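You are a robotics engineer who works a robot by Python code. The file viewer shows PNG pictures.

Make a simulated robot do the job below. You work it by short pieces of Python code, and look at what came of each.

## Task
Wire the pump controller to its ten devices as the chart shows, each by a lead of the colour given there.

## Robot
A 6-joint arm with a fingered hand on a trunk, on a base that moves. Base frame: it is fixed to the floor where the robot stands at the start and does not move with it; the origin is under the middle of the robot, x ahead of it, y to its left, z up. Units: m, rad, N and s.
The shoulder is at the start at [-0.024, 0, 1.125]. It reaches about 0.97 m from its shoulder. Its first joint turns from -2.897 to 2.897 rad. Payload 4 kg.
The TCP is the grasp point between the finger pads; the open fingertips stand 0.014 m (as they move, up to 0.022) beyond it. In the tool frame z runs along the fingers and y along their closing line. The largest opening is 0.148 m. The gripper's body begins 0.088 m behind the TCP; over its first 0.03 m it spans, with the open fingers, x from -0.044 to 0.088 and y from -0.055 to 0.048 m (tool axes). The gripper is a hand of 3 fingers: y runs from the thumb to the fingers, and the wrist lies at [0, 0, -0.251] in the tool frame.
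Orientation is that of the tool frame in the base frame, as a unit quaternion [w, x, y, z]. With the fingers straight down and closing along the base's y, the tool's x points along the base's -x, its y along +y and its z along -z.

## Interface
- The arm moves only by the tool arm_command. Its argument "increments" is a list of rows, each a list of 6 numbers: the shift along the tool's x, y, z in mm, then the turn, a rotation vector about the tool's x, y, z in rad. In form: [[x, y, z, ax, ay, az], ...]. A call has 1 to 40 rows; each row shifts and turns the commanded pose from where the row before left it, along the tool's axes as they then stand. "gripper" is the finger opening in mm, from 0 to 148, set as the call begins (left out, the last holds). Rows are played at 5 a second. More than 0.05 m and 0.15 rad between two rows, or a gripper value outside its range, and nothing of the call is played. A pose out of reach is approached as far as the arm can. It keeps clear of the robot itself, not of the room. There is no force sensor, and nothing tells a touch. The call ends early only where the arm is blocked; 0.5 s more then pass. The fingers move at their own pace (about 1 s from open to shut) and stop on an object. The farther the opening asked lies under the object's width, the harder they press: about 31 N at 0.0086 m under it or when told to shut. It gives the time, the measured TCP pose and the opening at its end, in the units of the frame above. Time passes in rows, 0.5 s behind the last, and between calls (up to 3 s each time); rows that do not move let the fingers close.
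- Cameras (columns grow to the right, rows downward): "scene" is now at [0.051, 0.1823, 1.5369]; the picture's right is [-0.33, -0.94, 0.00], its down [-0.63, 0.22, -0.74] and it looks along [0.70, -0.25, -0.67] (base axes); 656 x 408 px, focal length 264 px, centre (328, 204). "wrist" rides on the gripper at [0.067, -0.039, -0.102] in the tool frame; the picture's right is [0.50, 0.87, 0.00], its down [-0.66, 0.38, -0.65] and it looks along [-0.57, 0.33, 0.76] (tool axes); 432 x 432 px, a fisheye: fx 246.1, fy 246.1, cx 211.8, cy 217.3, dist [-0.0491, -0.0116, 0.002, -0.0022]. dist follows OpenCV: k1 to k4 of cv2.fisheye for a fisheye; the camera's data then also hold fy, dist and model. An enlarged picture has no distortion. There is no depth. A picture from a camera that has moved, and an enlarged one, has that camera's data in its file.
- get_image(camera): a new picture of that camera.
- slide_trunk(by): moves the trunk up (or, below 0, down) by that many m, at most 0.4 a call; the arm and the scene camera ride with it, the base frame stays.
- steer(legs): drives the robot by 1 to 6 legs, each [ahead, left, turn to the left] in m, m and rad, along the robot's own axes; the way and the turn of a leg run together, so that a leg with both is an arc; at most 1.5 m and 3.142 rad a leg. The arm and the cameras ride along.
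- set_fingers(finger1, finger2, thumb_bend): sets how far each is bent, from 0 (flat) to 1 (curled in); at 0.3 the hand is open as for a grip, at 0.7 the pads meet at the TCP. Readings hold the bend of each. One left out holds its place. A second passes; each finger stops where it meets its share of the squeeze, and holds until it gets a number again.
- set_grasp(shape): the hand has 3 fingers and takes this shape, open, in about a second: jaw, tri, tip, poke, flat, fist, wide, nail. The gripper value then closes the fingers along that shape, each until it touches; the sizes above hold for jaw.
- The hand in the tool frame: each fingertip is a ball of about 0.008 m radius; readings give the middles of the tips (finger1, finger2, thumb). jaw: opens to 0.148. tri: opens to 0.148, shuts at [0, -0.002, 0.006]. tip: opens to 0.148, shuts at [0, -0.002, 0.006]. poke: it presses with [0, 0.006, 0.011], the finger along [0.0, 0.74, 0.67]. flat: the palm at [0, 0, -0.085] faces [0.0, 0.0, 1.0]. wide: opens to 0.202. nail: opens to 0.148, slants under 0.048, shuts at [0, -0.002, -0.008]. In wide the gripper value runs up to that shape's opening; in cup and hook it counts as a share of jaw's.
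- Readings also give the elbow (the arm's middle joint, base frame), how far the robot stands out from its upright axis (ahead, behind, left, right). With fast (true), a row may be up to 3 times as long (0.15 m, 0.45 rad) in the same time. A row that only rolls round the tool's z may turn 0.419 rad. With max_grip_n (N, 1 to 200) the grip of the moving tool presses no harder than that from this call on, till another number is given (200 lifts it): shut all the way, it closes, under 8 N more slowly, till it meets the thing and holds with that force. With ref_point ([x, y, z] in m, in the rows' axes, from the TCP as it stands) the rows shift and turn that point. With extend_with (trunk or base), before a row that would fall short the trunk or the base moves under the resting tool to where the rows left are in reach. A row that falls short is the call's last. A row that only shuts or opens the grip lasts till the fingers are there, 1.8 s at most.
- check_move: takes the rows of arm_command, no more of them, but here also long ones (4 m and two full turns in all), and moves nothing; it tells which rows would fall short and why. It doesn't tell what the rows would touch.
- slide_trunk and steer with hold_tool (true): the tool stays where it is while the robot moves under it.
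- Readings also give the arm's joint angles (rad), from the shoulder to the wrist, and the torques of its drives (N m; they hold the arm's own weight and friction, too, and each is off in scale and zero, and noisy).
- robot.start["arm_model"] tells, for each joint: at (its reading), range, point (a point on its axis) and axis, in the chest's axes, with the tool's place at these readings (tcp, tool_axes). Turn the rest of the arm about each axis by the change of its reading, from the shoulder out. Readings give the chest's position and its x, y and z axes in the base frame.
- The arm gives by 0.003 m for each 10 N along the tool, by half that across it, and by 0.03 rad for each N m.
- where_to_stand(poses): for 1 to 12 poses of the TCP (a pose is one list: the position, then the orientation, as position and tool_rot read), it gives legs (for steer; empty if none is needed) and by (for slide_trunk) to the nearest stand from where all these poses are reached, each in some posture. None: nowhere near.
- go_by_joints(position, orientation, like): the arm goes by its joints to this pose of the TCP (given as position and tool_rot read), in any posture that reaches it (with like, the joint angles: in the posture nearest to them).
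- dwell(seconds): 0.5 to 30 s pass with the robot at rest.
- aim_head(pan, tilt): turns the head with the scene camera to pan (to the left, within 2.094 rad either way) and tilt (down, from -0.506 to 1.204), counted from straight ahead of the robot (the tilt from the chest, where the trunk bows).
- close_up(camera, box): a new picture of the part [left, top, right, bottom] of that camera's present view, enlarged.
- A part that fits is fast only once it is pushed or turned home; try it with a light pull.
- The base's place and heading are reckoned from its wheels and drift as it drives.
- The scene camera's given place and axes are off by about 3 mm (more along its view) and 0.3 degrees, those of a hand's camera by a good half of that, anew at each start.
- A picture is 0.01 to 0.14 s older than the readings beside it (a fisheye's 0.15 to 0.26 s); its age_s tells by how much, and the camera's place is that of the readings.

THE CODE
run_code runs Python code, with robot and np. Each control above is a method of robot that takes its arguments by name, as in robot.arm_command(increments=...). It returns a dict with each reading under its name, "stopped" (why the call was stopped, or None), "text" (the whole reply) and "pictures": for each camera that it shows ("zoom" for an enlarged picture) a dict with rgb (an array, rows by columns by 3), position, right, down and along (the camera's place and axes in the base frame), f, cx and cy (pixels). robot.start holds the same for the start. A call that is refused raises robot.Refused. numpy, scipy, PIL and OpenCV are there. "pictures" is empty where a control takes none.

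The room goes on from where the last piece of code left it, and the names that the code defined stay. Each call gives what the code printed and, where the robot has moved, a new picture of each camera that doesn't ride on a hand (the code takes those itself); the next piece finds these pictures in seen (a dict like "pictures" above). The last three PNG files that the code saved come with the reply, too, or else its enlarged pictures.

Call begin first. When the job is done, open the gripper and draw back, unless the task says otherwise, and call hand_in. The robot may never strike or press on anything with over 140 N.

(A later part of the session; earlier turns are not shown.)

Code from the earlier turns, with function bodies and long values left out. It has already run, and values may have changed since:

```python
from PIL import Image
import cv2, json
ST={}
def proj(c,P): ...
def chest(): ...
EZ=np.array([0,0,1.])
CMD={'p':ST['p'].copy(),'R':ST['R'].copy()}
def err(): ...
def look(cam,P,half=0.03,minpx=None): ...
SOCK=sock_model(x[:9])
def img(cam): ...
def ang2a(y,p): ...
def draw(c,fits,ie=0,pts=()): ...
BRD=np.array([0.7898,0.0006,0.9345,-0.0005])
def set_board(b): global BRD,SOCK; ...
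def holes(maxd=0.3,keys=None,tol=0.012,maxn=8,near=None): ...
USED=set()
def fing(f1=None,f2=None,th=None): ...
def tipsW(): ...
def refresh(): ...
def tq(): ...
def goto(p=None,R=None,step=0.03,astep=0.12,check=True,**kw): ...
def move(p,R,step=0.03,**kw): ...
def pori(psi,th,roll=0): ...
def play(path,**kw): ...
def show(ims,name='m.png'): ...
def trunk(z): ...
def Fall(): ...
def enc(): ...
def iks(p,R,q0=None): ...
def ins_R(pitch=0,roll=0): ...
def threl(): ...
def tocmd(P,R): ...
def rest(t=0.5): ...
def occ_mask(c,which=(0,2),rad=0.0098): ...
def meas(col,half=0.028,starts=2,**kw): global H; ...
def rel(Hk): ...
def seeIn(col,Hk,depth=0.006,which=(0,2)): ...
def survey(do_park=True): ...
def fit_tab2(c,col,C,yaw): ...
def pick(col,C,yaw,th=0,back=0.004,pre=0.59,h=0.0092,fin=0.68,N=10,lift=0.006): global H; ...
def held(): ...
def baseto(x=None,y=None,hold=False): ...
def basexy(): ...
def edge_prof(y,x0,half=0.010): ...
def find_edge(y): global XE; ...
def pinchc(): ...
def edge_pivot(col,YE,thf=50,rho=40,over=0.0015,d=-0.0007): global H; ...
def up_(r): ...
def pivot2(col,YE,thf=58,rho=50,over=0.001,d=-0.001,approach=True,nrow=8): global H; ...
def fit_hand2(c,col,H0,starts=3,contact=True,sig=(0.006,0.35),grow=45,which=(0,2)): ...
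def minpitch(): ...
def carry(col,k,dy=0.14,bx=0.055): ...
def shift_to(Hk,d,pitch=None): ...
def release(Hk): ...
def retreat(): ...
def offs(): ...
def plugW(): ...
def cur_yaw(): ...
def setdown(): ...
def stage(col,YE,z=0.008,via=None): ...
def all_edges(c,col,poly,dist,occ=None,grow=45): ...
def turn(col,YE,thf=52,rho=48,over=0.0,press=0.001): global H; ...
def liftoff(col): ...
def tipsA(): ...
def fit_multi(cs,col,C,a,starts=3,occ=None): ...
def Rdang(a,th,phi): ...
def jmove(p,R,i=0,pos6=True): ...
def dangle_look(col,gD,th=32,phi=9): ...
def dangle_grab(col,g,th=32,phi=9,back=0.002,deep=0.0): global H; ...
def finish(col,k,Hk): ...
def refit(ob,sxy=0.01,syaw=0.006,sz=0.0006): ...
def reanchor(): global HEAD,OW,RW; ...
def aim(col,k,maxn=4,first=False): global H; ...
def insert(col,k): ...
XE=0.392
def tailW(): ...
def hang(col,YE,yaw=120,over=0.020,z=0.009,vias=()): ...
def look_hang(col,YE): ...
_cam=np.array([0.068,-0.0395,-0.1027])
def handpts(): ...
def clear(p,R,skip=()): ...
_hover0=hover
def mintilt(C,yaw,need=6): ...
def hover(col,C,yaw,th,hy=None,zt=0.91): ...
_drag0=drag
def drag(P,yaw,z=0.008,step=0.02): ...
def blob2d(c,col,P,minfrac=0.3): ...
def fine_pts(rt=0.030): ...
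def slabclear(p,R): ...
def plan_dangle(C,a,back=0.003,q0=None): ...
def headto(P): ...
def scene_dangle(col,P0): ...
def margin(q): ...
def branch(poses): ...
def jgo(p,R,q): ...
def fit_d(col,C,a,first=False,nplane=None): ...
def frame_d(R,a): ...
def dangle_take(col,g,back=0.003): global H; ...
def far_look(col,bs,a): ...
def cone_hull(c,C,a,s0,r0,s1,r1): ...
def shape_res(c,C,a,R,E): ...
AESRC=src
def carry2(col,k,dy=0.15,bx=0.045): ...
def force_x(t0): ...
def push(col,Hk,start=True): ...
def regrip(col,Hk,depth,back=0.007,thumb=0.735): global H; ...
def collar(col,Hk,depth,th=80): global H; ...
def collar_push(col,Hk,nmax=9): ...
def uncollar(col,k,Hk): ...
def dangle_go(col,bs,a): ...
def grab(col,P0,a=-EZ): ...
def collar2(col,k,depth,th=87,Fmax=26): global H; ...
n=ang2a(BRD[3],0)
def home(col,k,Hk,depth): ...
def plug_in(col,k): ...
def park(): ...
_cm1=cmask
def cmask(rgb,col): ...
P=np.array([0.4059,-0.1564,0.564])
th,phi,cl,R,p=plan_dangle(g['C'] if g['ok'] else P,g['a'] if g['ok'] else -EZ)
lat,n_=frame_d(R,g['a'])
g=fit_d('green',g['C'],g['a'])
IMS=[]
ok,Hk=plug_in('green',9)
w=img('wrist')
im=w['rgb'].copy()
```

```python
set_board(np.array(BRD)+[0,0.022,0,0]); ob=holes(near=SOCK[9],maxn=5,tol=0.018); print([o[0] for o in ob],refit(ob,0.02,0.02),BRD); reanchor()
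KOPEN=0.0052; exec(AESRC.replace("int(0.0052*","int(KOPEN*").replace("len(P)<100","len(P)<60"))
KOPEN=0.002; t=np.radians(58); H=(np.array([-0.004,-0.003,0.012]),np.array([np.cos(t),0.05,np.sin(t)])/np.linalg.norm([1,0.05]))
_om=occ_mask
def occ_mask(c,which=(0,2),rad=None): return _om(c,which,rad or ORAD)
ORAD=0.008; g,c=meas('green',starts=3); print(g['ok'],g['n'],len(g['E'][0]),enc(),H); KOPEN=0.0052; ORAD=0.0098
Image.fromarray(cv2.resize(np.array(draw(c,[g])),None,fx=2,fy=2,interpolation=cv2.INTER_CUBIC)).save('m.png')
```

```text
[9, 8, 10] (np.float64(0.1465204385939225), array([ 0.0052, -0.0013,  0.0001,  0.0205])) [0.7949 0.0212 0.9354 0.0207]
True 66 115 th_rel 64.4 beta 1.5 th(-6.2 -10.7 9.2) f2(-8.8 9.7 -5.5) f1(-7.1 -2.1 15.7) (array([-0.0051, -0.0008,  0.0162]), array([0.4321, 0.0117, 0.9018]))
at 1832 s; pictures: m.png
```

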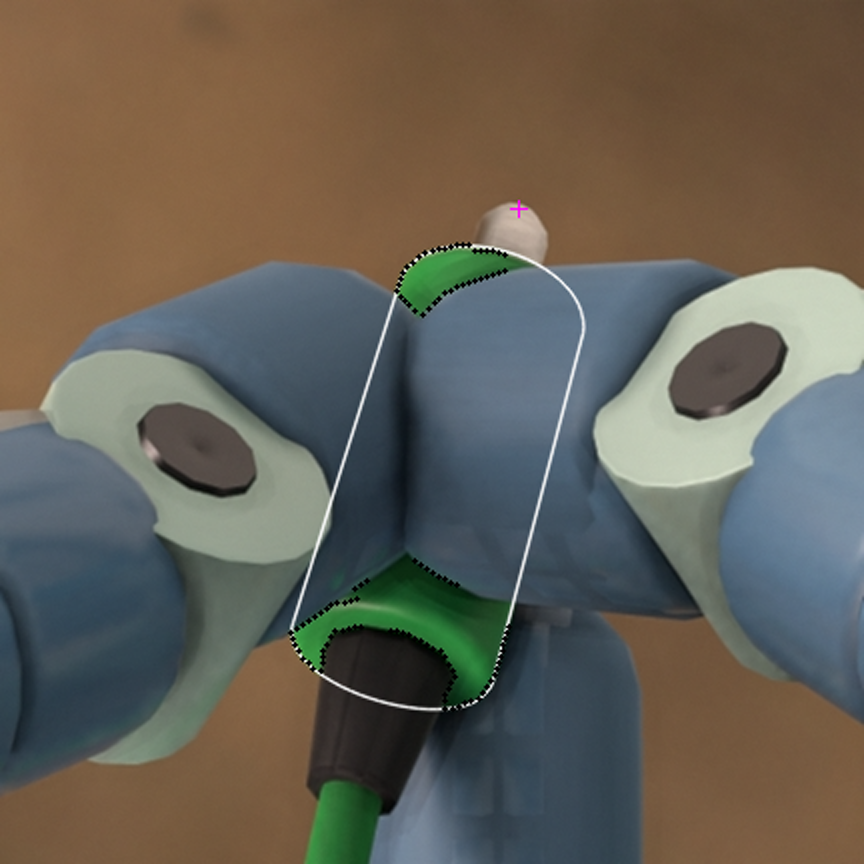

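```python
def plug_in(col,k):
    r,Hk=insert(col,k)
    if r[0]=='miss':
        goto(CMD['p']+[-0.04,0,0],check=False); r,Hk=insert(col,k)
    if r[0]!='in' or r[1]<2.3: print('NOT IN',r); return False,Hk
    if r[1]>8.3:
        dep=finish(col,k,Hk)
        if dep>8.2: retreat(); return True,Hk
        r=('in',dep)
    return home(col,k,Hk,r[1]),Hk
IMS=[]; KOPEN=0.002; ORAD=0.008
R=ins_R(1); goto(tocmd(SOCK[9]-n*0.04,R),R); print(np.round(ST['q'],2))
r,Hk=insert('green',9); KOPEN=0.0052; ORAD=0.0098
if r[0]=='in' and r[1]>2.3: print(home('green',9,Hk,r[1]))
show(IMS)
```

```text
[ 0.31  0.37  0.    1.78  2.36  0.48 -0.93]
aim True 70/117 [9, 10, 8] [ 0.5  0.2 -0.1 -0.5] res 0.1 tip [-40.6  -0.9  -0.3] ang [0.2 0.9] th 64.7
aim True 74/117 [9, 8] [-0.9  0.5 -0.2 -0.1] res 0.1 tip [-9.3  0.2 -1.1] ang [-0.1  0. ] th 65.3
  push True tip [ 1.3 -0.2  0.4] ang [-0.6 -3.4] F 0.9 ex -0.2 slip 1.2 gap 28.4
  push True tip [ 2.3 -0.6  0.4] ang [-0.1 -3.7] F 3.5 ex -1.2 slip 1.7 gap 26.8
  push True tip [ 3.9 -0.6  1.7] ang [-0.6 -1.8] F 5.8 ex -2.0 slip 1.8 gap 26.0
  push True tip [ 4.3 -0.7  1. ] ang [-0.4 -3.9] F 12.1 ex -3.3 slip 2.5 gap 24.8
  push True tip [ 4.  -0.2  2.3] ang [-0.9 -3.6] F 9.4 ex -3.6 slip 5.1 gap 22.6
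  push True tip [ 6.9 -0.5  1.8] ang [-0.8 -3.9] F 10.4 ex -2.9 slip 5.3 gap 19.4
  push True tip [ 8.1 -0.2  1.5] ang [-1.5 -2.5] F 5.5 ex -1.8 slip 7.9 gap 15.7
('in', np.float64(8.052063926931448))
 loose True [ 6.4 -0.9 -0.7] [-3.3 -3. ]
  F 0.0 ex 0.4 [40.2 41.1 39.5] [-0.1 -5.8  6.6]
  F 1.5 ex -0.5 [37.7 39.5 37.4] [ 0.3 -3.6  7. ]
  F 5.3 ex -2.8 [37.4 39.  39.2] [ 0.6 -1.9  6. ]
  F 13.3 ex -4.6 [36.7 38.7 39.1] [ 0.7 -3.7  5.7]
  wiggle
  F 8.8 ex -3.0 [36.  37.6 36.8] [ 0.6 -2.5  5.8]
  F 14.3 ex -5.1 [35.6 37.1 37.1] [ 0.6 -2.5  5.4]
  F 15.5 ex -6.4 [34.4 35.2 35.9] [ 0.6 -2.6  5.5]
final True 124 [ 7.6 -0.9 -0.6] [ 1.    0.06 -0.03]
True
at 1857 s; pictures: scene, m.png
```

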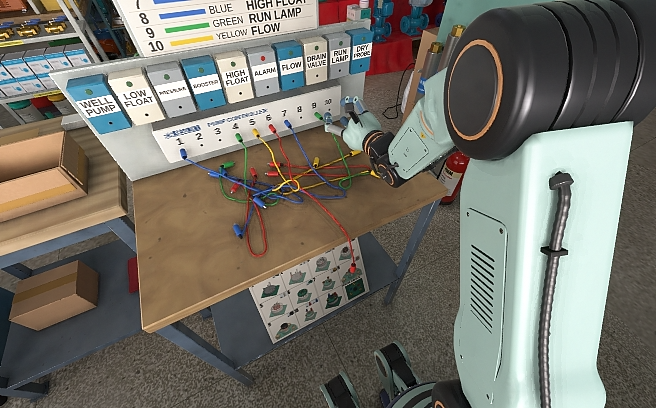

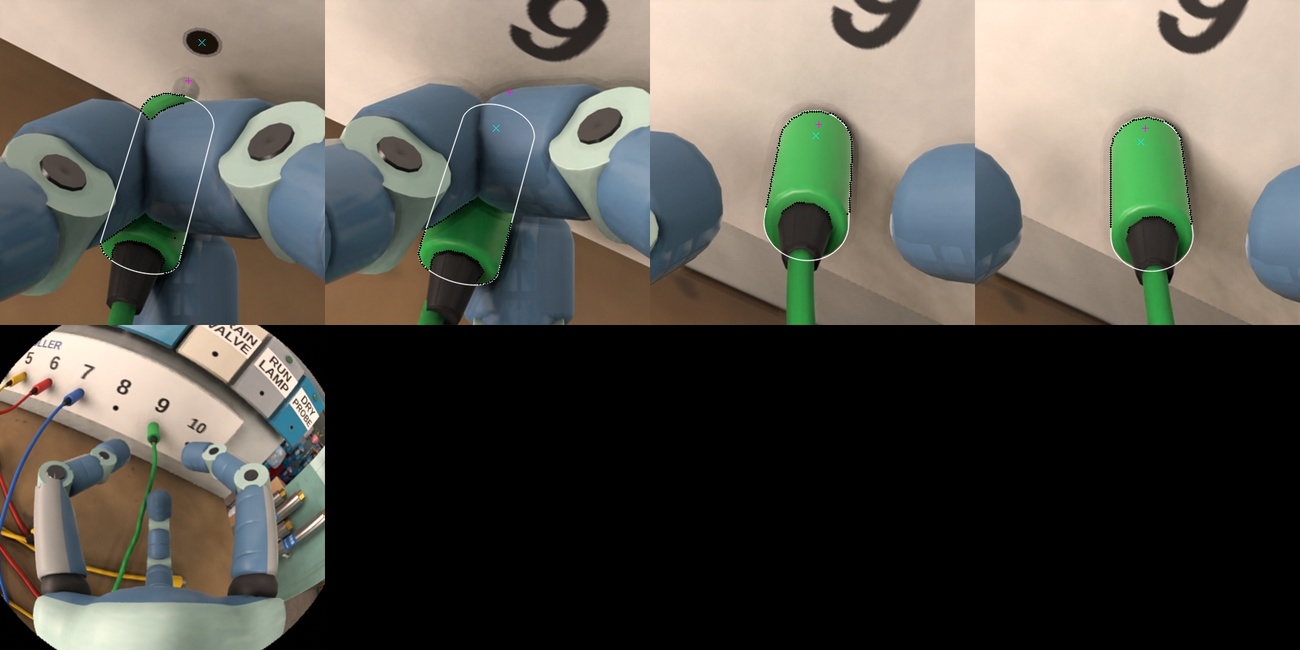

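```python
def unflip(z=1.02):
    cp=chest()[0]
    if CMD['p'][2]<z-0.02: goto([CMD['p'][0],CMD['p'][1],z-0.01])
    if ST['q'][5]<0.15 or abs(ST['q'][4])>1.3:
        p1=np.array([min(max(CMD['p'][0],cp[0]+0.55),0.66),CMD['p'][1],z]); jgo(p1,pori(0,25),[s for s in iks(p1,pori(0,25)) if s[5]>0][0])
def graze(keys,yc=None,up=0.045):
    S=SOCK[keys[0]]; yc=np.mean([SOCK[k][1] for k in keys]) if yc is None else yc; R=pori(0,20); cam=R@_cam
    p=np.array([S[0]-0.036-cam[0],yc-cam[1],S[2]+up]); print(clear(p,R)); move(p+[-0.05,0,0.01],R); goto(p,R); rest()
    out=[look('wrist',SOCK[k]+[-0.004,0,0],0.012) for k in keys]; goto(p+[-0.05,0,0.01],R); return out
unflip(); ims=graze([9,7],-0.13); ims+=graze([6,5,4]); show(ims)
```

```text
(np.float64(12.1), 'panel')
(np.float64(12.1), 'panel')
at 1869 s; pictures: scene, m.png
```

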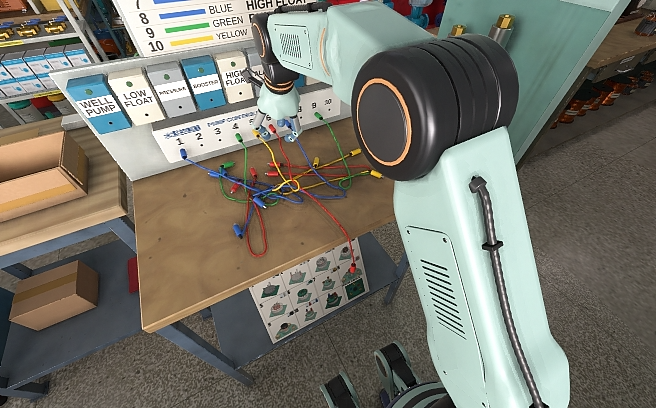

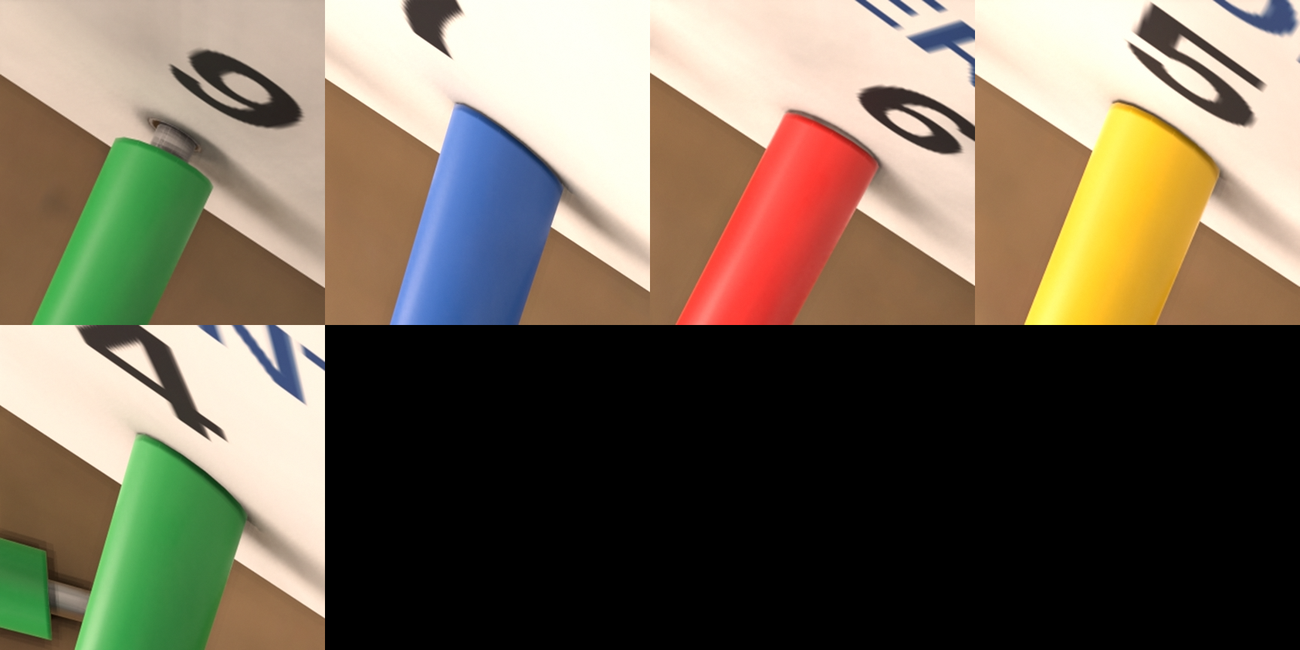

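```python
def collar2(col,k,depth,th=86,Fmax=23):
    global H
    n=ang2a(BRD[3],0); Hk=SOCK[k].copy(); l=np.array([-n[1],n[0],0])
    Pc=np.array([0,-0.003,0.006]); P=Hk+n*(depth*1e-3-0.0393-0.0105); R=pori(np.degrees(BRD[3]),th)
    goto(P-R@Pc-EZ*0.001,R,step=0.012); rest()
    C=Hk+n*(depth*1e-3-0.0243); H=(ST['R'].T@(C-ST['p']),ST['R'].T@n); g,c=meas(col,starts=2,contact=False,sig=(0.003,0.15)); IMS.append(draw(c,[g],pts=[Hk])); d,an=rel(Hk); print(' loose',g['ok'],np.round(d,1),np.round(an,1))
    off=np.zeros(3)
    if g['ok']: off=l*np.clip(d[1],-3,3)*0.8e-3+EZ*np.clip(d[2],-2,2)*0.6e-3
    goto(CMD['p']+0.7*(P+off-ST['R']@Pc-ST['p'])+EZ*0.0003,R,check=False,max_grip_n=6); fing(0.70,0.70,0.69); refresh(); t0=tq().copy(); wig=0; log=[]
    for i in range(16):
        gap=((Hk-tipsW())@n)*1e3; F=force_x(t0)[0]; ex=err()[0][0]; log.append('%.0fN/%.1f'%(F,gap.mean()))
        if (F>Fmax or ex<-12) and wig>=1: break
        if F>14 and wig==0 or ex<-12:
            p0=CMD['p'].copy(); play([(p0+0.002*(l*np.cos(t)+EZ*np.sin(t)),R) for t in np.linspace(0,2*np.pi,7)]+[(p0,R)]); wig+=1; log.append('wig')
        else: goto(CMD['p']+n*(0.004 if gap.mean()>44 else 0.0025),check=False)
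        refresh()
        if gap.mean()<30.5: break
    print(' ',' '.join(log)); return True
def rehome(col,k,depth=5.5):
    n=ang2a(BRD[3],0); Hk=SOCK[k].copy(); fing(0.60,0.60,0.58); R=pori(0,86); Pc=np.array([0,-0.003,0.006]); p=Hk-n*0.12+[0,0,0.045]-R@Pc
    S=iks(p,R); q=min(S,key=lambda s:np.abs(s-ST['q']).sum()); jgo(p,R,q); goto(Hk-n*0.075+[0,0,0.004]-R@Pc,R)
    collar2(col,k,depth); uncollar(col,k,Hk)
IMS=[]; goto([0.66,-0.17,1.0]); rehome('green',9); unflip(); IMS+=graze([9]); show(IMS)
```

```text
loose True [ 5.3 -0.1 -1.2] [ 3.  -1.7]
  0N/42.9 -1N/38.5 1N/37.9 7N/37.8 10N/37.0 12N/36.4 15N/33.1 wig 11N/33.3 20N/33.4 25N/33.9
final True 119 [ 8.8  0.2 -0.5] [ 1.    0.03 -0.01]
(np.float64(12.1), 'panel')
at 1900 s; pictures: scene, m.png
```

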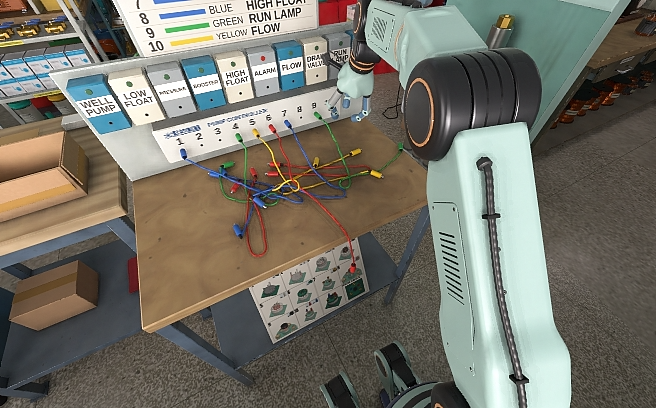

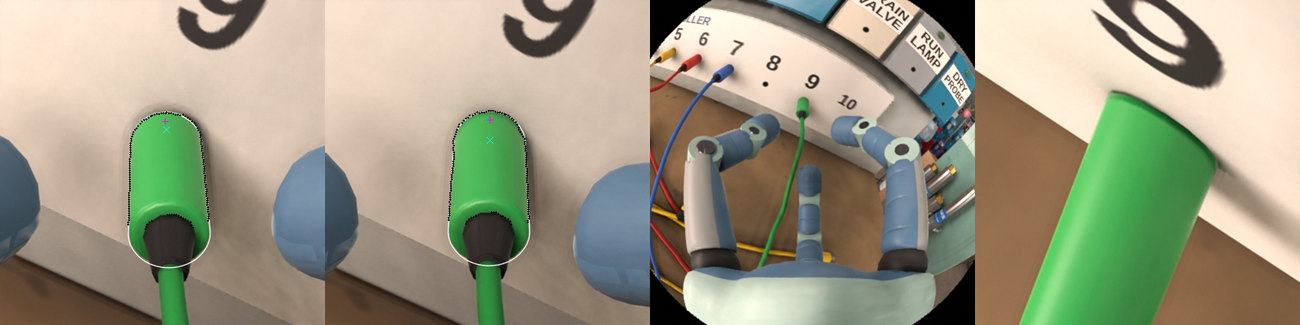

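```python
goto([0.58,-0.15,1.02]); L=survey(); print(basexy())
```

```text
red [0.712 0.071] -2 1150
red [0.717 0.011] -3 750
red [0.677 0.023] -123 1602
red [0.673 0.135] -37 1209
blue [0.755 0.173] -155 1554
blue [0.733 0.144] -165 1405
blue [0.626 0.074] 56 2023
blue [0.592 0.094] -165 1448
blue [0.527 0.166] 11 1224
green [0.777 0.128] -92 1506
yellow [ 0.67  -0.114] -36 1125
yellow [ 0.652 -0.245] -76 1656
yellow [0.625 0.004] -82 830
yellow [ 0.537 -0.24 ] -156 1653
[ 0.0384 -0.0226]
at 1905 s; pictures: scene, o.png
```

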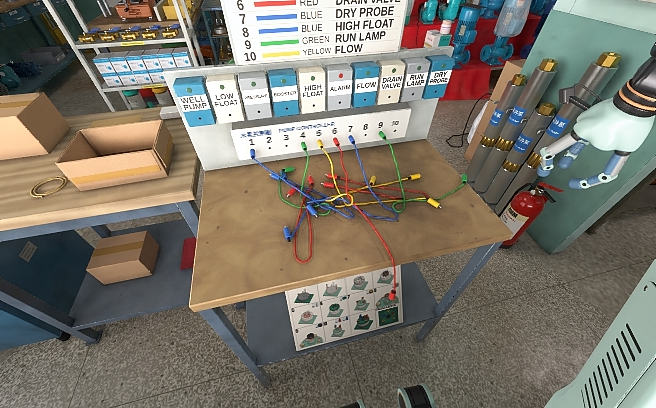

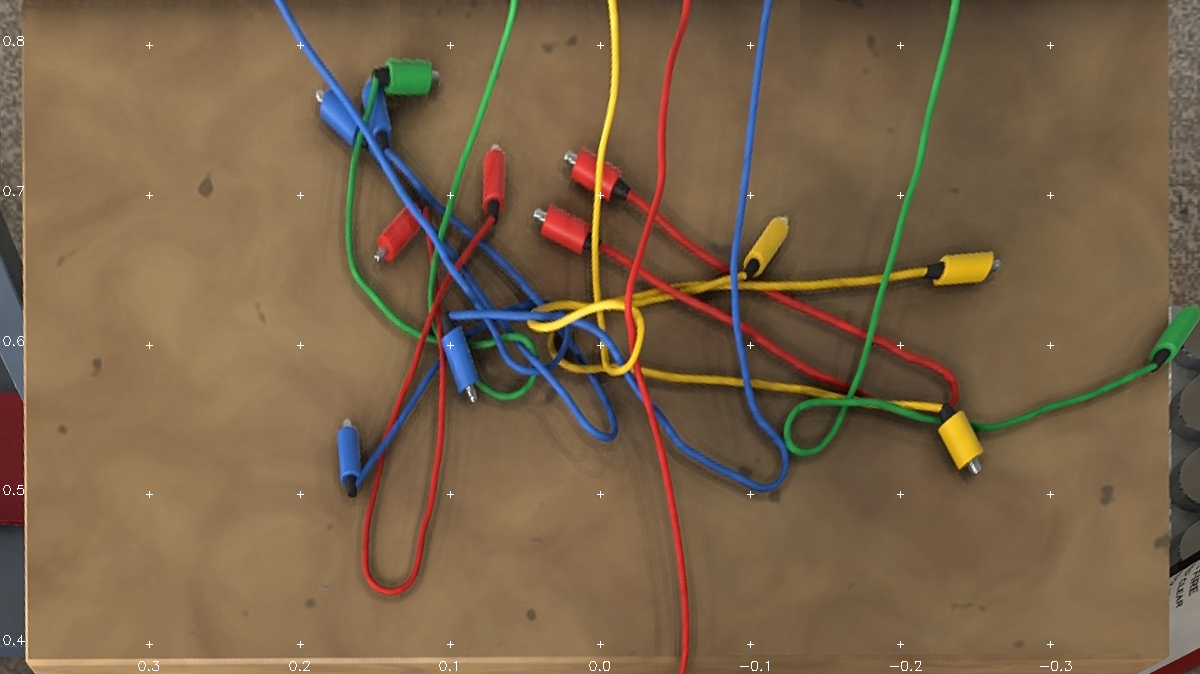

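```python
IMS=[]; move([0.48,-0.22,0.95],pori(90,0)); move([0.52,-0.235,0.92],pori(200,0))
ok=pick('yellow',[0.535,-0.239],204,th=0,back=0.003,lift=0.010)
ok=ok and hang('yellow',-0.17,200,over=0.022,z=0.012)
goto(CMD['p']+[0.0,-0.1,0.06]); headto([0.39,-0.15]); IMS.append(look('scene',[0.42,-0.15,0.82],0.13)); show(IMS)
```

```text
hover C [ 0.5336 -0.2392  0.8518] yaw 213.7 pitch -4.8 n 150 med 0.03
  down fit bad C [ 0.5321 -0.2401  0.8588] yaw 212.8 pitch -2.2 n 138 med 0.25
pick True z 8.4 th_rel 3.4 beta 2.8 th(-3.4 -11.8 2.7) f2(-10.7 12.6 3.0) f1(3.6 11.9 4.1) [13.3 13.5 13.1] [11.1 11.6 11.6]
hang True True th_rel 3.0 beta 3.6 th(-3.6 -11.5 2.3) f2(-10.6 13.0 2.6) f1(3.2 11.8 3.6) [ 0.371  -0.1719  0.8578]
at 1935 s; pictures: scene, m.png
```

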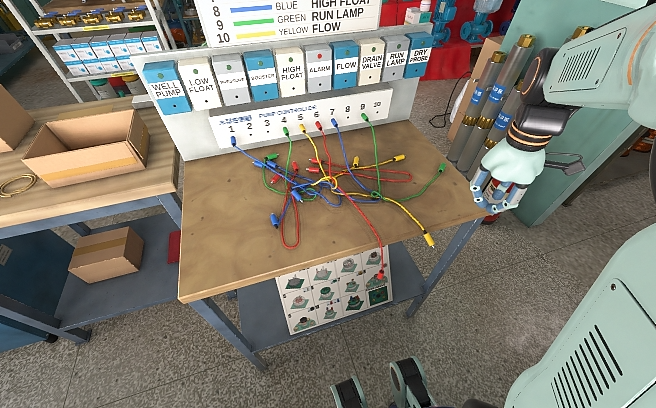

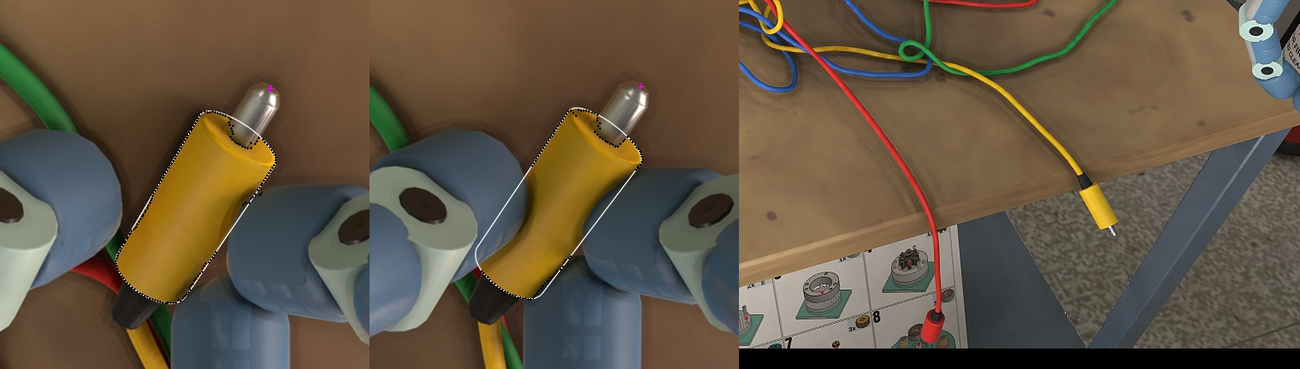

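```python
def scene_anchor():
    # coarse check of the work frame from the head camera, on plugs already in the lower row
    out=[]
    for k,col in PLUGGED.items():
        P=SOCK[k]-[0.015,0,0]; z=look('scene',P,0.045); b=blob2d(z,col,P)
        if b is not None: Q=b['o']+b['d']*(P[2]-b['o'][2])/b['d'][2]; out.append((Q-P)[:2])
    out=np.array(out); return np.median(out,0) if len(out) else None,out
PLUGGED={1:'blue',4:'green',5:'yellow',6:'red',7:'blue',9:'green'}
IMS=[]; baseto(-0.06,0.02); headto([0.6,-0.1]); print(scene_anchor())
a0=np.array([-0.7,-0.3,-0.6]); a0/=np.linalg.norm(a0); P0=np.array([0.355,-0.18,0.825]); bs=scene_dangle('yellow',P0); IMS.pop(); bs['P']=bs['o']+bs['d']*(XE-0.035-bs['o'][0])/bs['d'][0]; print(bs['P'])
g=dangle_go('yellow',bs,a0); show(IMS)
```

```text
(array([0.0055, 0.0016]), array([[0.0045, 0.0005],
       [0.0059, 0.0013],
       [0.0056, 0.0014],
       [0.0044, 0.0019],
       [0.0061, 0.0022],
       [0.0054, 0.0027]]))
[ 0.357  -0.1668  0.8535]
 plan 37 0 8.2 margin 0.45 [ 0.02  0.1   0.    1.92 -0.61  0.86 -1.25]
 tri [ 0.3614 -0.1779  0.8425] miss 4.3 [-0.72 -0.31 -0.62]
 fit True [ 0.3645 -0.1799  0.8385] [-0.85 -0.21 -0.48] 155/157 standoff 27.5
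at 1943 s; pictures: scene, m.png
```

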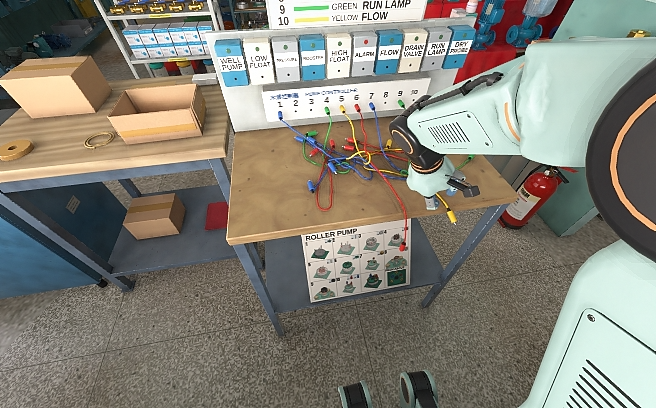

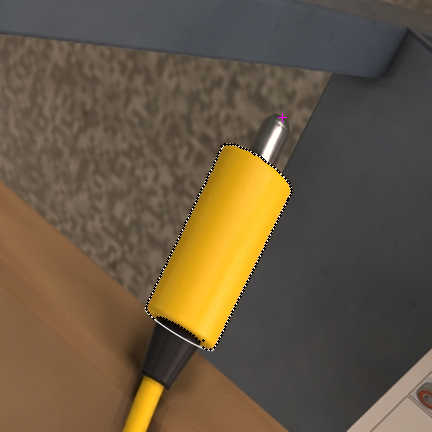

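```python
SB=np.array([0.0055,0.0016])
def coarse():
    headto([0.7,0]); m,o=scene_anchor()
    if m is None or len(o)<3: print('coarse: few',o); return
    d=m-SB; print('coarse drift',np.round(d*1e3,1))
    if np.abs(d).max()>0.004: set_board(np.array(BRD)+[d[0],d[1],0,0])
def take(col,g):
    th,phi,cl,R,p=plan_dangle(g['C'],g['a']); lat,n_=frame_d(R,g['a']); goto(p+lat*0.007-n_*0.04,R)
    return dangle_take(col,g)
def carry2(col,k,dy=0.15,bx=0.045):
    n=ang2a(BRD[3],0); S=SOCK[k]; y0=CMD['p'][1]
    if CMD['p'][2]<0.835 or ST['R'][2,2]>-0.85: goto(CMD['p']+[-0.012,0,0.004],check=False)
    goto([CMD['p'][0],y0,0.91],check=False); goto([0.42,y0,0.95])
    y1=y0+np.clip(S[1]-y0,-0.06,0.06); R=pori(0,35); p=np.array([0.53,y1,0.97]); q=[s for s in iks(p,R) if s[5]>0][0]; jgo(p,R,q)
    g,c=meas(col,starts=1); print('carry',g['ok'],enc())
    if not held(): raise RuntimeError('lost')
    by=float(np.clip(S[1]+dy,-0.2,0.3)); y2=(y1+S[1])/2; goto([0.58,y2,max(0.96,S[2]-0.03)])
    baseto(bx,by,hold=True); coarse(); S=SOCK[k]
    g,c=meas(col); print('carry',g['ok'],enc())
    R=ins_R(minpitch()); p=tocmd(S-n*0.04,R); move(p+[-0.03,0,0.01],R); goto(p,R); print(np.round(ST['q'],2),clear(tocmd(S+n*0.009,R),R))
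def done(col,k):
    PLUGGED[k]=col; USED.add(k); unflip(); IMS.extend(graze([k]))
IMS=[]; ok=take('yellow',g); print(ok)
if ok and abs(offs()[2])<3.5:
    carry2('yellow',10); ok,Hk=plug_in('yellow',10)
    if ok: done('yellow',10)
show(IMS)
```

```text
plan 28 28 2.2
 fit True [ 0.3656 -0.1815  0.8384] [-0.85 -0.22 -0.48] 144/181 standoff 26.4
 in True th_rel 28.0 beta -0.7 th(-3.0 -15.7 0.7) f2(-8.9 15.7 -3.8) f1(4.5 15.4 3.7) [ 0.3 -0.1  1.4]
 closed True th_rel 34.2 beta 6.1 th(-0.2 -12.4 -2.9) f2(-7.1 11.6 -5.2) f1(6.0 11.6 2.3)
True
carry True th_rel 39.2 beta 6.2 th(-0.3 -11.8 -3.4) f2(-7.8 11.6 -6.2) f1(5.4 12.2 2.1)
coarse drift [ 0.  -0.8]
carry True th_rel 40.3 beta 6.3 th(-0.3 -11.8 -3.6) f2(-6.8 11.1 -6.0) f1(5.3 12.2 2.0)
[0.31 0.42 0.   1.44 0.67 0.51 0.7 ] (np.float64(-5.2), 9)
aim True 110/117 [10] [ 1.4 -1.9  0.1  0.1] res 0.0 tip [-40.6   1.9  -0.5] ang [-0.6 -0.9] th 41.6
aim True 111/115 [10] [-0.3  0.3 -0.  -0.1] res 0.0 tip [-9.4 -1.2  0.2] ang [-0.6 -0.7] th 42.6
  push True tip [1.  1.2 0.9] ang [-2.5  1.8] F 1.0 ex -0.1 slip 0.3 gap 17.7
  push True tip [2.1 0.3 1.3] ang [-2.1  2.1] F 3.6 ex -1.1 slip 0.7 gap 16.2
  push True tip [ 3.7 -0.2  0.8] ang [-1.5  3.1] F 5.0 ex -1.7 slip 1.1 gap 15.5
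  push True tip [5.  0.6 1.5] ang [-1.8  2.8] F 6.6 ex -2.8 slip 1.2 gap 14.1
  push True tip [5.2 0.5 1. ] ang [-2.8  1.6] F 7.1 ex -2.4 slip 3.8 gap 13.0
  push True tip [ 6.4 -0.1  1.1] ang [-3.2 -0. ] F 5.8 ex -2.4 slip 5.2 gap 10.4
('in', np.float64(6.376360936312359))
 loose True [ 4.5  0.2 -0.2] [-3.3 -1.9]
  0N/43.9 -0N/41.5 4N/40.8 9N/39.2 15N/38.3 wig 11N/37.1 13N/36.0 12N/35.1 21N/33.8 27N/33.6
final True 121 [ 8.9  0.1 -0.5] [ 1.   -0.01 -0.02]
(np.float64(10.9), 'panel')
at 2008 s; pictures: scene, m.png
```

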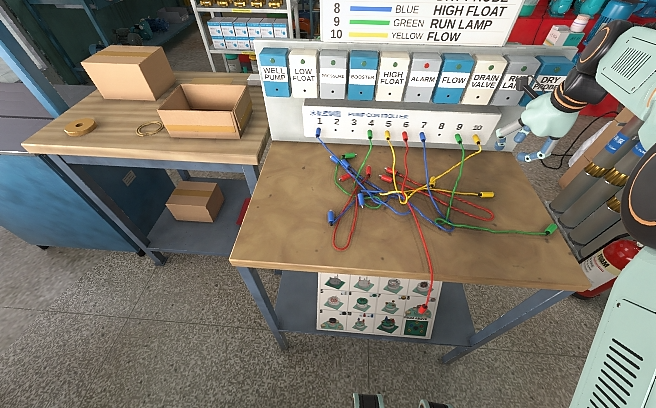

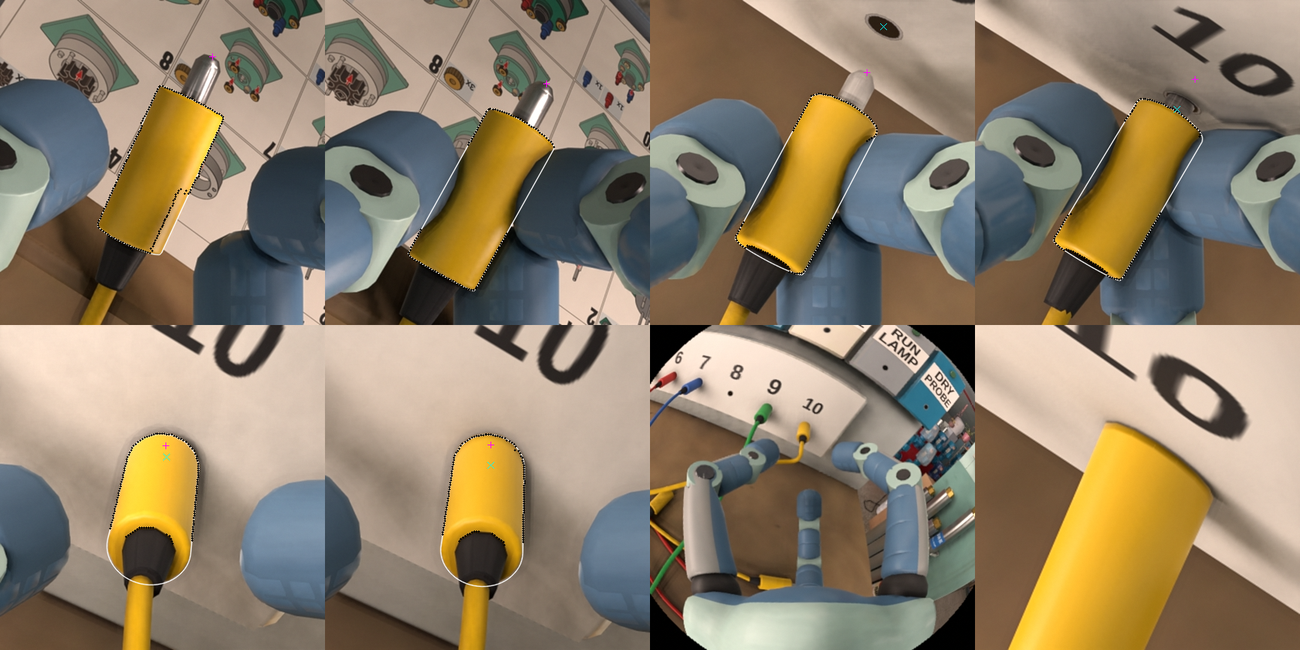

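```python
goto([0.58,-0.15,1.02]); baseto(0.04,0.05); L=survey(); headto([0.66,0.05]); z=look('scene',[0.66,0.05,0.87],0.12); Image.fromarray(cv2.resize(z['rgb'],None,fx=2,fy=2,interpolation=cv2.INTER_CUBIC)).save('a.png')
```

```text
red [0.712 0.071] -3 1173
red [0.715 0.009] 18 1207
red [0.68  0.021] 61 1667
red [0.678 0.137] -49 1473
blue [0.753 0.172] 41 1649
blue [0.623 0.062] -84 1553
blue [0.596 0.093] -179 1533
blue [0.527 0.168] 13 1237
green [0.775 0.129] -67 1562
green [ 0.54  -0.366] -51 1001
yellow [ 0.684 -0.112] -21 1135
yellow [ 0.642 -0.247] -74 1608
at 2017 s; pictures: scene, o.png, a.png
```

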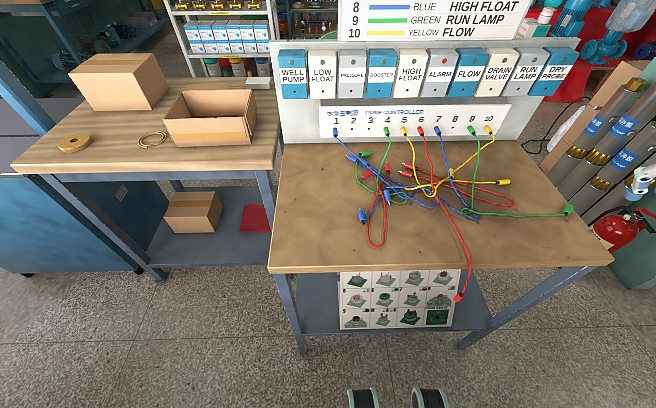

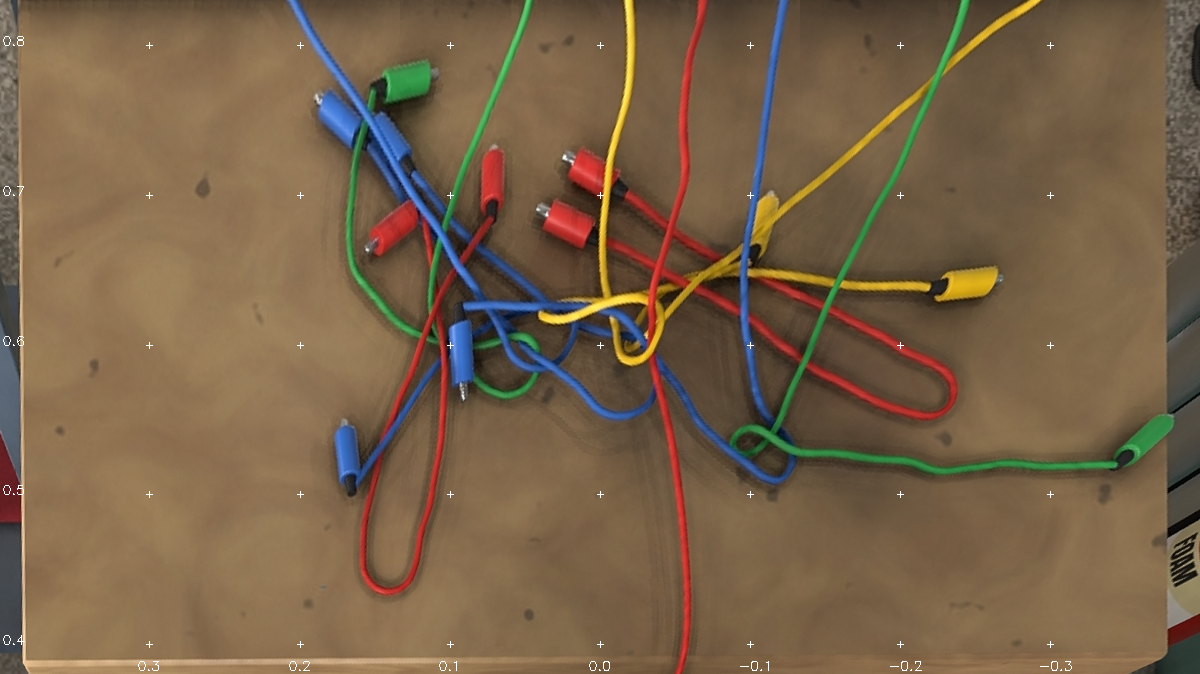

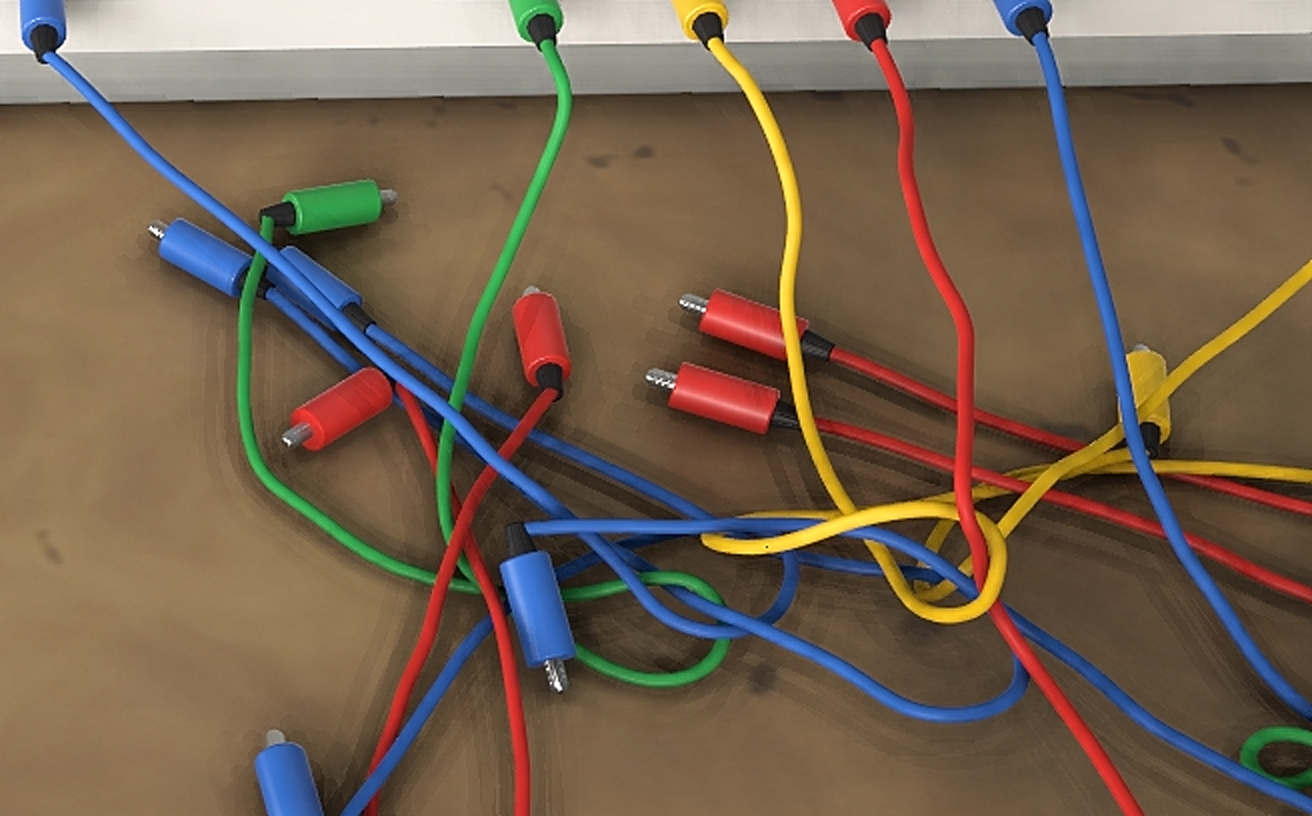

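```python
IMS=[]; goto([0.50,0.0,1.02]); baseto(0.06,0.2); coarse(); d=np.array(BRD[:2])-[0.7905,0]
move([0.60,0.16,0.96],pori(131,0)); C=np.array([0.674,0.137]); print(mintilt(C,131))
ok=pick('red',C,131,th=0,back=0.003,lift=0.010)
ok=ok and hang('red',0.235,165,over=0.027,z=0.014,vias=[(0.62,0.215,140)])
goto(CMD['p']+[0.0,0.0,0.06]); goto(CMD['p']+[0.03,-0.16,0.04]); headto([0.5,0.15]); IMS.append(look('scene',[0.52,0.16,0.85],0.2)); show(IMS)
```

```text
coarse drift [-1.2  4.6]
0
hover C [0.6756 0.1382 0.8576] yaw 128.6 pitch -0.1 n 111 med 0.07
pick False z 50.5 th_rel 0.0 beta 0.0 th(-3.0 -0.2 6.5) f2(-8.9 15.5 4.2) f1(4.3 10.1 3.2) [11.3 12.2 11.9] [14.1 13.2 12.7]
Traceback (most recent call last):
  File "code199", line 5, in <module>
    goto(CMD['p']+[0.0,0.0,0.06]); goto(CMD['p']+[0.03,-0.16,0.04]); headto([0.5,0.15]); IMS.append(look('scene',[0.52,0.16,0.85],0.2)); show(IMS)
                                   ~~~~^^^^^^^^^^^^^^^^^^^^^^^^^^^^
  File "code37", line 30, in goto
    if qs is None: raise RuntimeError('path not ok')
                   ^^^^^^^^^^^^^^^^^^^^^^^^^^^^^^^^^
RuntimeError: path not ok
at 2044 s; pictures: scene, 3482_zoom.png, 3488_zoom.png, 3496_zoom.png
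```

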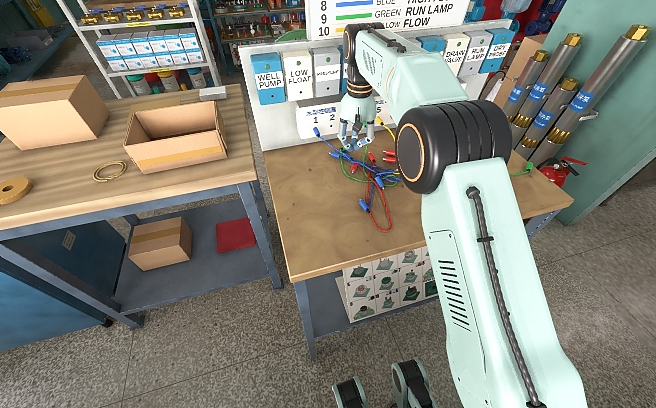

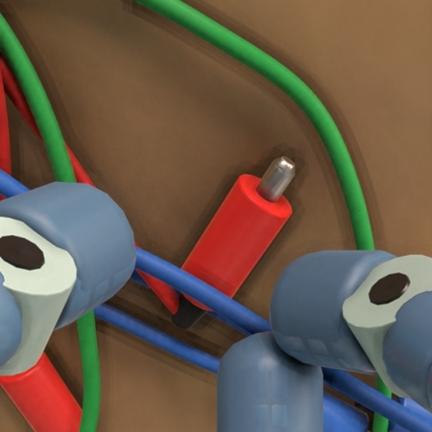

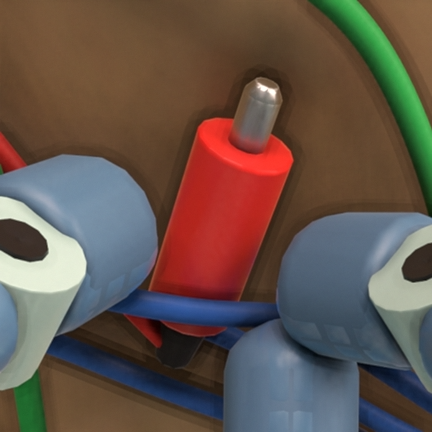

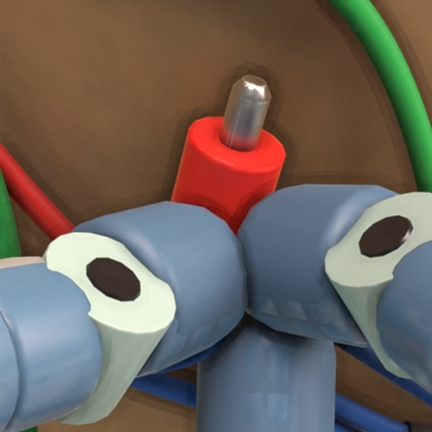

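```python
IMS=[]; fing(None,None,0.55)
ok=pick('red',[0.672,0.137],143,th=0,back=-0.006,lift=0.004)
ok=ok and hang('red',0.235,165,over=0.027,z=0.014,vias=[(0.645,0.175,143,0.007),(0.61,0.22,150)])
goto(CMD['p']+[0.0,0.0,0.06]); 
if ok: goto(CMD['p']+[0.05,-0.16,0.04])
headto([0.5,0.15]); IMS.append(look('scene',[0.52,0.16,0.85],0.2)); show(IMS)
```

```text
hover C [0.6787 0.1404 0.8587] yaw 150.2 pitch -0.1 n 118 med 0.07
  down fit bad C [0.6806 0.1378 0.8542] yaw 164.5 pitch -39.8 n 21 med 3.83
pick False z -0.0 th_rel 0.0 beta 0.0 th(5.8 -10.0 1.8) f2(-1.9 12.3 2.6) f1(11.8 13.4 4.1) [10.8 11.3 10.6] [ 9.3 10.7 11.1]
at 2059 s; pictures: scene, m.png
```

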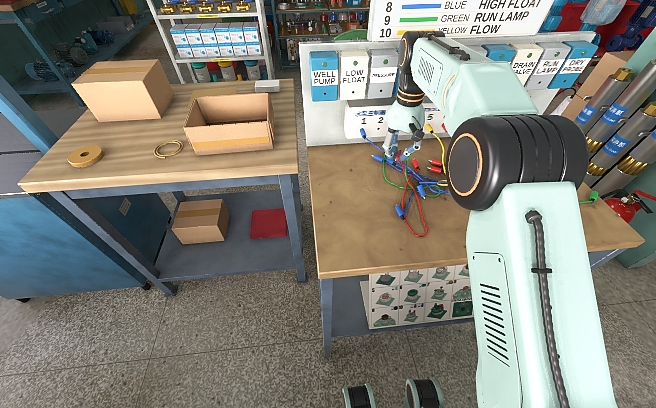

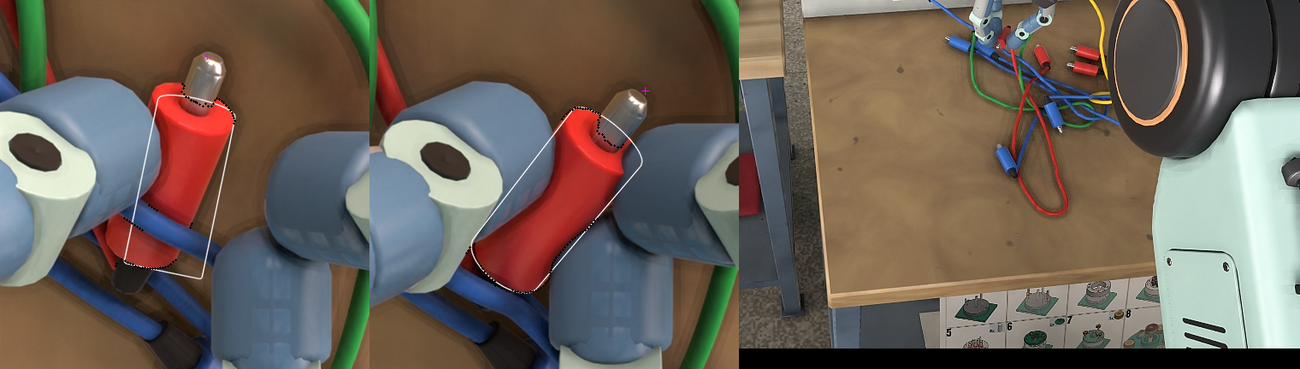

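```python
import inspect
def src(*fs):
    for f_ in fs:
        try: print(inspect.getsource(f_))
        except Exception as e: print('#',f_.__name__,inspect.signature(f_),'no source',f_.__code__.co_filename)
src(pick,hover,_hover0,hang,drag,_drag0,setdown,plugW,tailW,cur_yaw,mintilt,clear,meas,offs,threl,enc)
```

```text
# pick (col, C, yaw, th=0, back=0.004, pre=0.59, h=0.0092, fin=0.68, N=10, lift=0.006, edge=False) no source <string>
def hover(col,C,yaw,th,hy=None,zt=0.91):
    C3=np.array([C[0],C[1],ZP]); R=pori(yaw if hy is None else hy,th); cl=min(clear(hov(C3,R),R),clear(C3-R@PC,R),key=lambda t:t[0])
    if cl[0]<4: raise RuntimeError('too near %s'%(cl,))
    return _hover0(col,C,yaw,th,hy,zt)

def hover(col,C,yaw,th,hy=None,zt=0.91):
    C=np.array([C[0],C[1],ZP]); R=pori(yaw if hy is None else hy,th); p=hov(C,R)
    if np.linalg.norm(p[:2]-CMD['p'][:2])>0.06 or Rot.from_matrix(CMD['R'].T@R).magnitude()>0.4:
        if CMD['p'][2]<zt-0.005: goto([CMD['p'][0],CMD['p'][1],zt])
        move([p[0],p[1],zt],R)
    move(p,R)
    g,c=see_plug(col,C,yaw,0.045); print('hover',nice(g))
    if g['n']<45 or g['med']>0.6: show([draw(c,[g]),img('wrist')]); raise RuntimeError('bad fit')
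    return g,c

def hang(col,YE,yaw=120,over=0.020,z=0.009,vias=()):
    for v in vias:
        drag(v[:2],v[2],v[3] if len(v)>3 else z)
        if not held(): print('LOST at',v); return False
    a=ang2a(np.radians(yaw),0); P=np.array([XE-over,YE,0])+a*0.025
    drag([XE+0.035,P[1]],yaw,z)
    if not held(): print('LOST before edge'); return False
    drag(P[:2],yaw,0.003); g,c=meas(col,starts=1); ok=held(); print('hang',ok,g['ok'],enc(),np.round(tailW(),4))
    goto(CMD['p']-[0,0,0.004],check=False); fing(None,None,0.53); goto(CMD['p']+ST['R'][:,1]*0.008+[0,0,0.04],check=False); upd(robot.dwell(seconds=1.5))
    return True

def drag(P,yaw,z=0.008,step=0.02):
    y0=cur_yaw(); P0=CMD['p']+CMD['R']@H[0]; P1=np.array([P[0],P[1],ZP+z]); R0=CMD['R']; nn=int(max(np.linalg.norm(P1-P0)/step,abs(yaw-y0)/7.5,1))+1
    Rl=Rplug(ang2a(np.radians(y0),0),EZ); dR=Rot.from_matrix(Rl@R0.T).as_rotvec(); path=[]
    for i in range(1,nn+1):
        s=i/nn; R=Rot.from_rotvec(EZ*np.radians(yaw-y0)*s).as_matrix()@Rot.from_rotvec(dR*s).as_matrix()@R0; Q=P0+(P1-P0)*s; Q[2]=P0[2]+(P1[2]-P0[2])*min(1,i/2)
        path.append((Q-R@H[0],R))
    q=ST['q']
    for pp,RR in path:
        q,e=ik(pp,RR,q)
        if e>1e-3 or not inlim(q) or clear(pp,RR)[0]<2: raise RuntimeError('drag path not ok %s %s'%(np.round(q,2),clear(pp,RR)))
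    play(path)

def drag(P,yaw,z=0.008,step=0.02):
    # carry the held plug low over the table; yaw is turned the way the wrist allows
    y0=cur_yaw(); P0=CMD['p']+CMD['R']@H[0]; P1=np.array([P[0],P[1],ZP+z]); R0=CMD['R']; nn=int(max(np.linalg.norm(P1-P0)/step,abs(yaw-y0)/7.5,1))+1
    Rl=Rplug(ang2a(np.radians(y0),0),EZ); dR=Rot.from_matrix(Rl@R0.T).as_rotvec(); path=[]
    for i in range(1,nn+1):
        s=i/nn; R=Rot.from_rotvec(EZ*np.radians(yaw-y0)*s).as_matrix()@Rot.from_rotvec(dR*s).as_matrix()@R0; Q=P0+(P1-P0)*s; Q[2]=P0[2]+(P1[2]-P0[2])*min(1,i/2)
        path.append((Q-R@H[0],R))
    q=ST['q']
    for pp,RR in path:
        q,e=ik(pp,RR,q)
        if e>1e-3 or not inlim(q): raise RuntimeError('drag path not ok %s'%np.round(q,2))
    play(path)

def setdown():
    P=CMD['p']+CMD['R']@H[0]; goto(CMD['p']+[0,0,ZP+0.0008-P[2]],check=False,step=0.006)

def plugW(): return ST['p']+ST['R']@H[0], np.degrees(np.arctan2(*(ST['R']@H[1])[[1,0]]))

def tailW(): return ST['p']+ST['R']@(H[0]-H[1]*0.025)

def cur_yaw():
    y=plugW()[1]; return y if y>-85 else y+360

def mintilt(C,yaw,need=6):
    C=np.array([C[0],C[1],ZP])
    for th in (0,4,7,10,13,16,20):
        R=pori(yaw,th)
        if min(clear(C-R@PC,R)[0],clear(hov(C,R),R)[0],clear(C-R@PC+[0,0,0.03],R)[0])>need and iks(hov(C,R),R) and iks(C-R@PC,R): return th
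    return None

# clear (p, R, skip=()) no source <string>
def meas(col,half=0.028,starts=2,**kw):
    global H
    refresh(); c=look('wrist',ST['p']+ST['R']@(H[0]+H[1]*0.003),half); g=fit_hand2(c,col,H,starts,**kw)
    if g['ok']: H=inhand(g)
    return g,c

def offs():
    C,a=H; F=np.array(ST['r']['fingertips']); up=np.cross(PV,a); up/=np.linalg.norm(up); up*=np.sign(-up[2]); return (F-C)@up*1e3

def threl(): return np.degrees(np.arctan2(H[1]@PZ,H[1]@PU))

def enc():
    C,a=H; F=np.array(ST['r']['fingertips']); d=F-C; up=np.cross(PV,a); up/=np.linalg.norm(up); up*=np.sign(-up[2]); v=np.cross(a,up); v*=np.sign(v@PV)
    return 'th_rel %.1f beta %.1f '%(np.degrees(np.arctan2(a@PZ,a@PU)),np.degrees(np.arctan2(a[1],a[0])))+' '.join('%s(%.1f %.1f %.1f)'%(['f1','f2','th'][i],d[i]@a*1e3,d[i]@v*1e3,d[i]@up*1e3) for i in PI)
at 2059 s; pictures: none, as the robot has not moved
```

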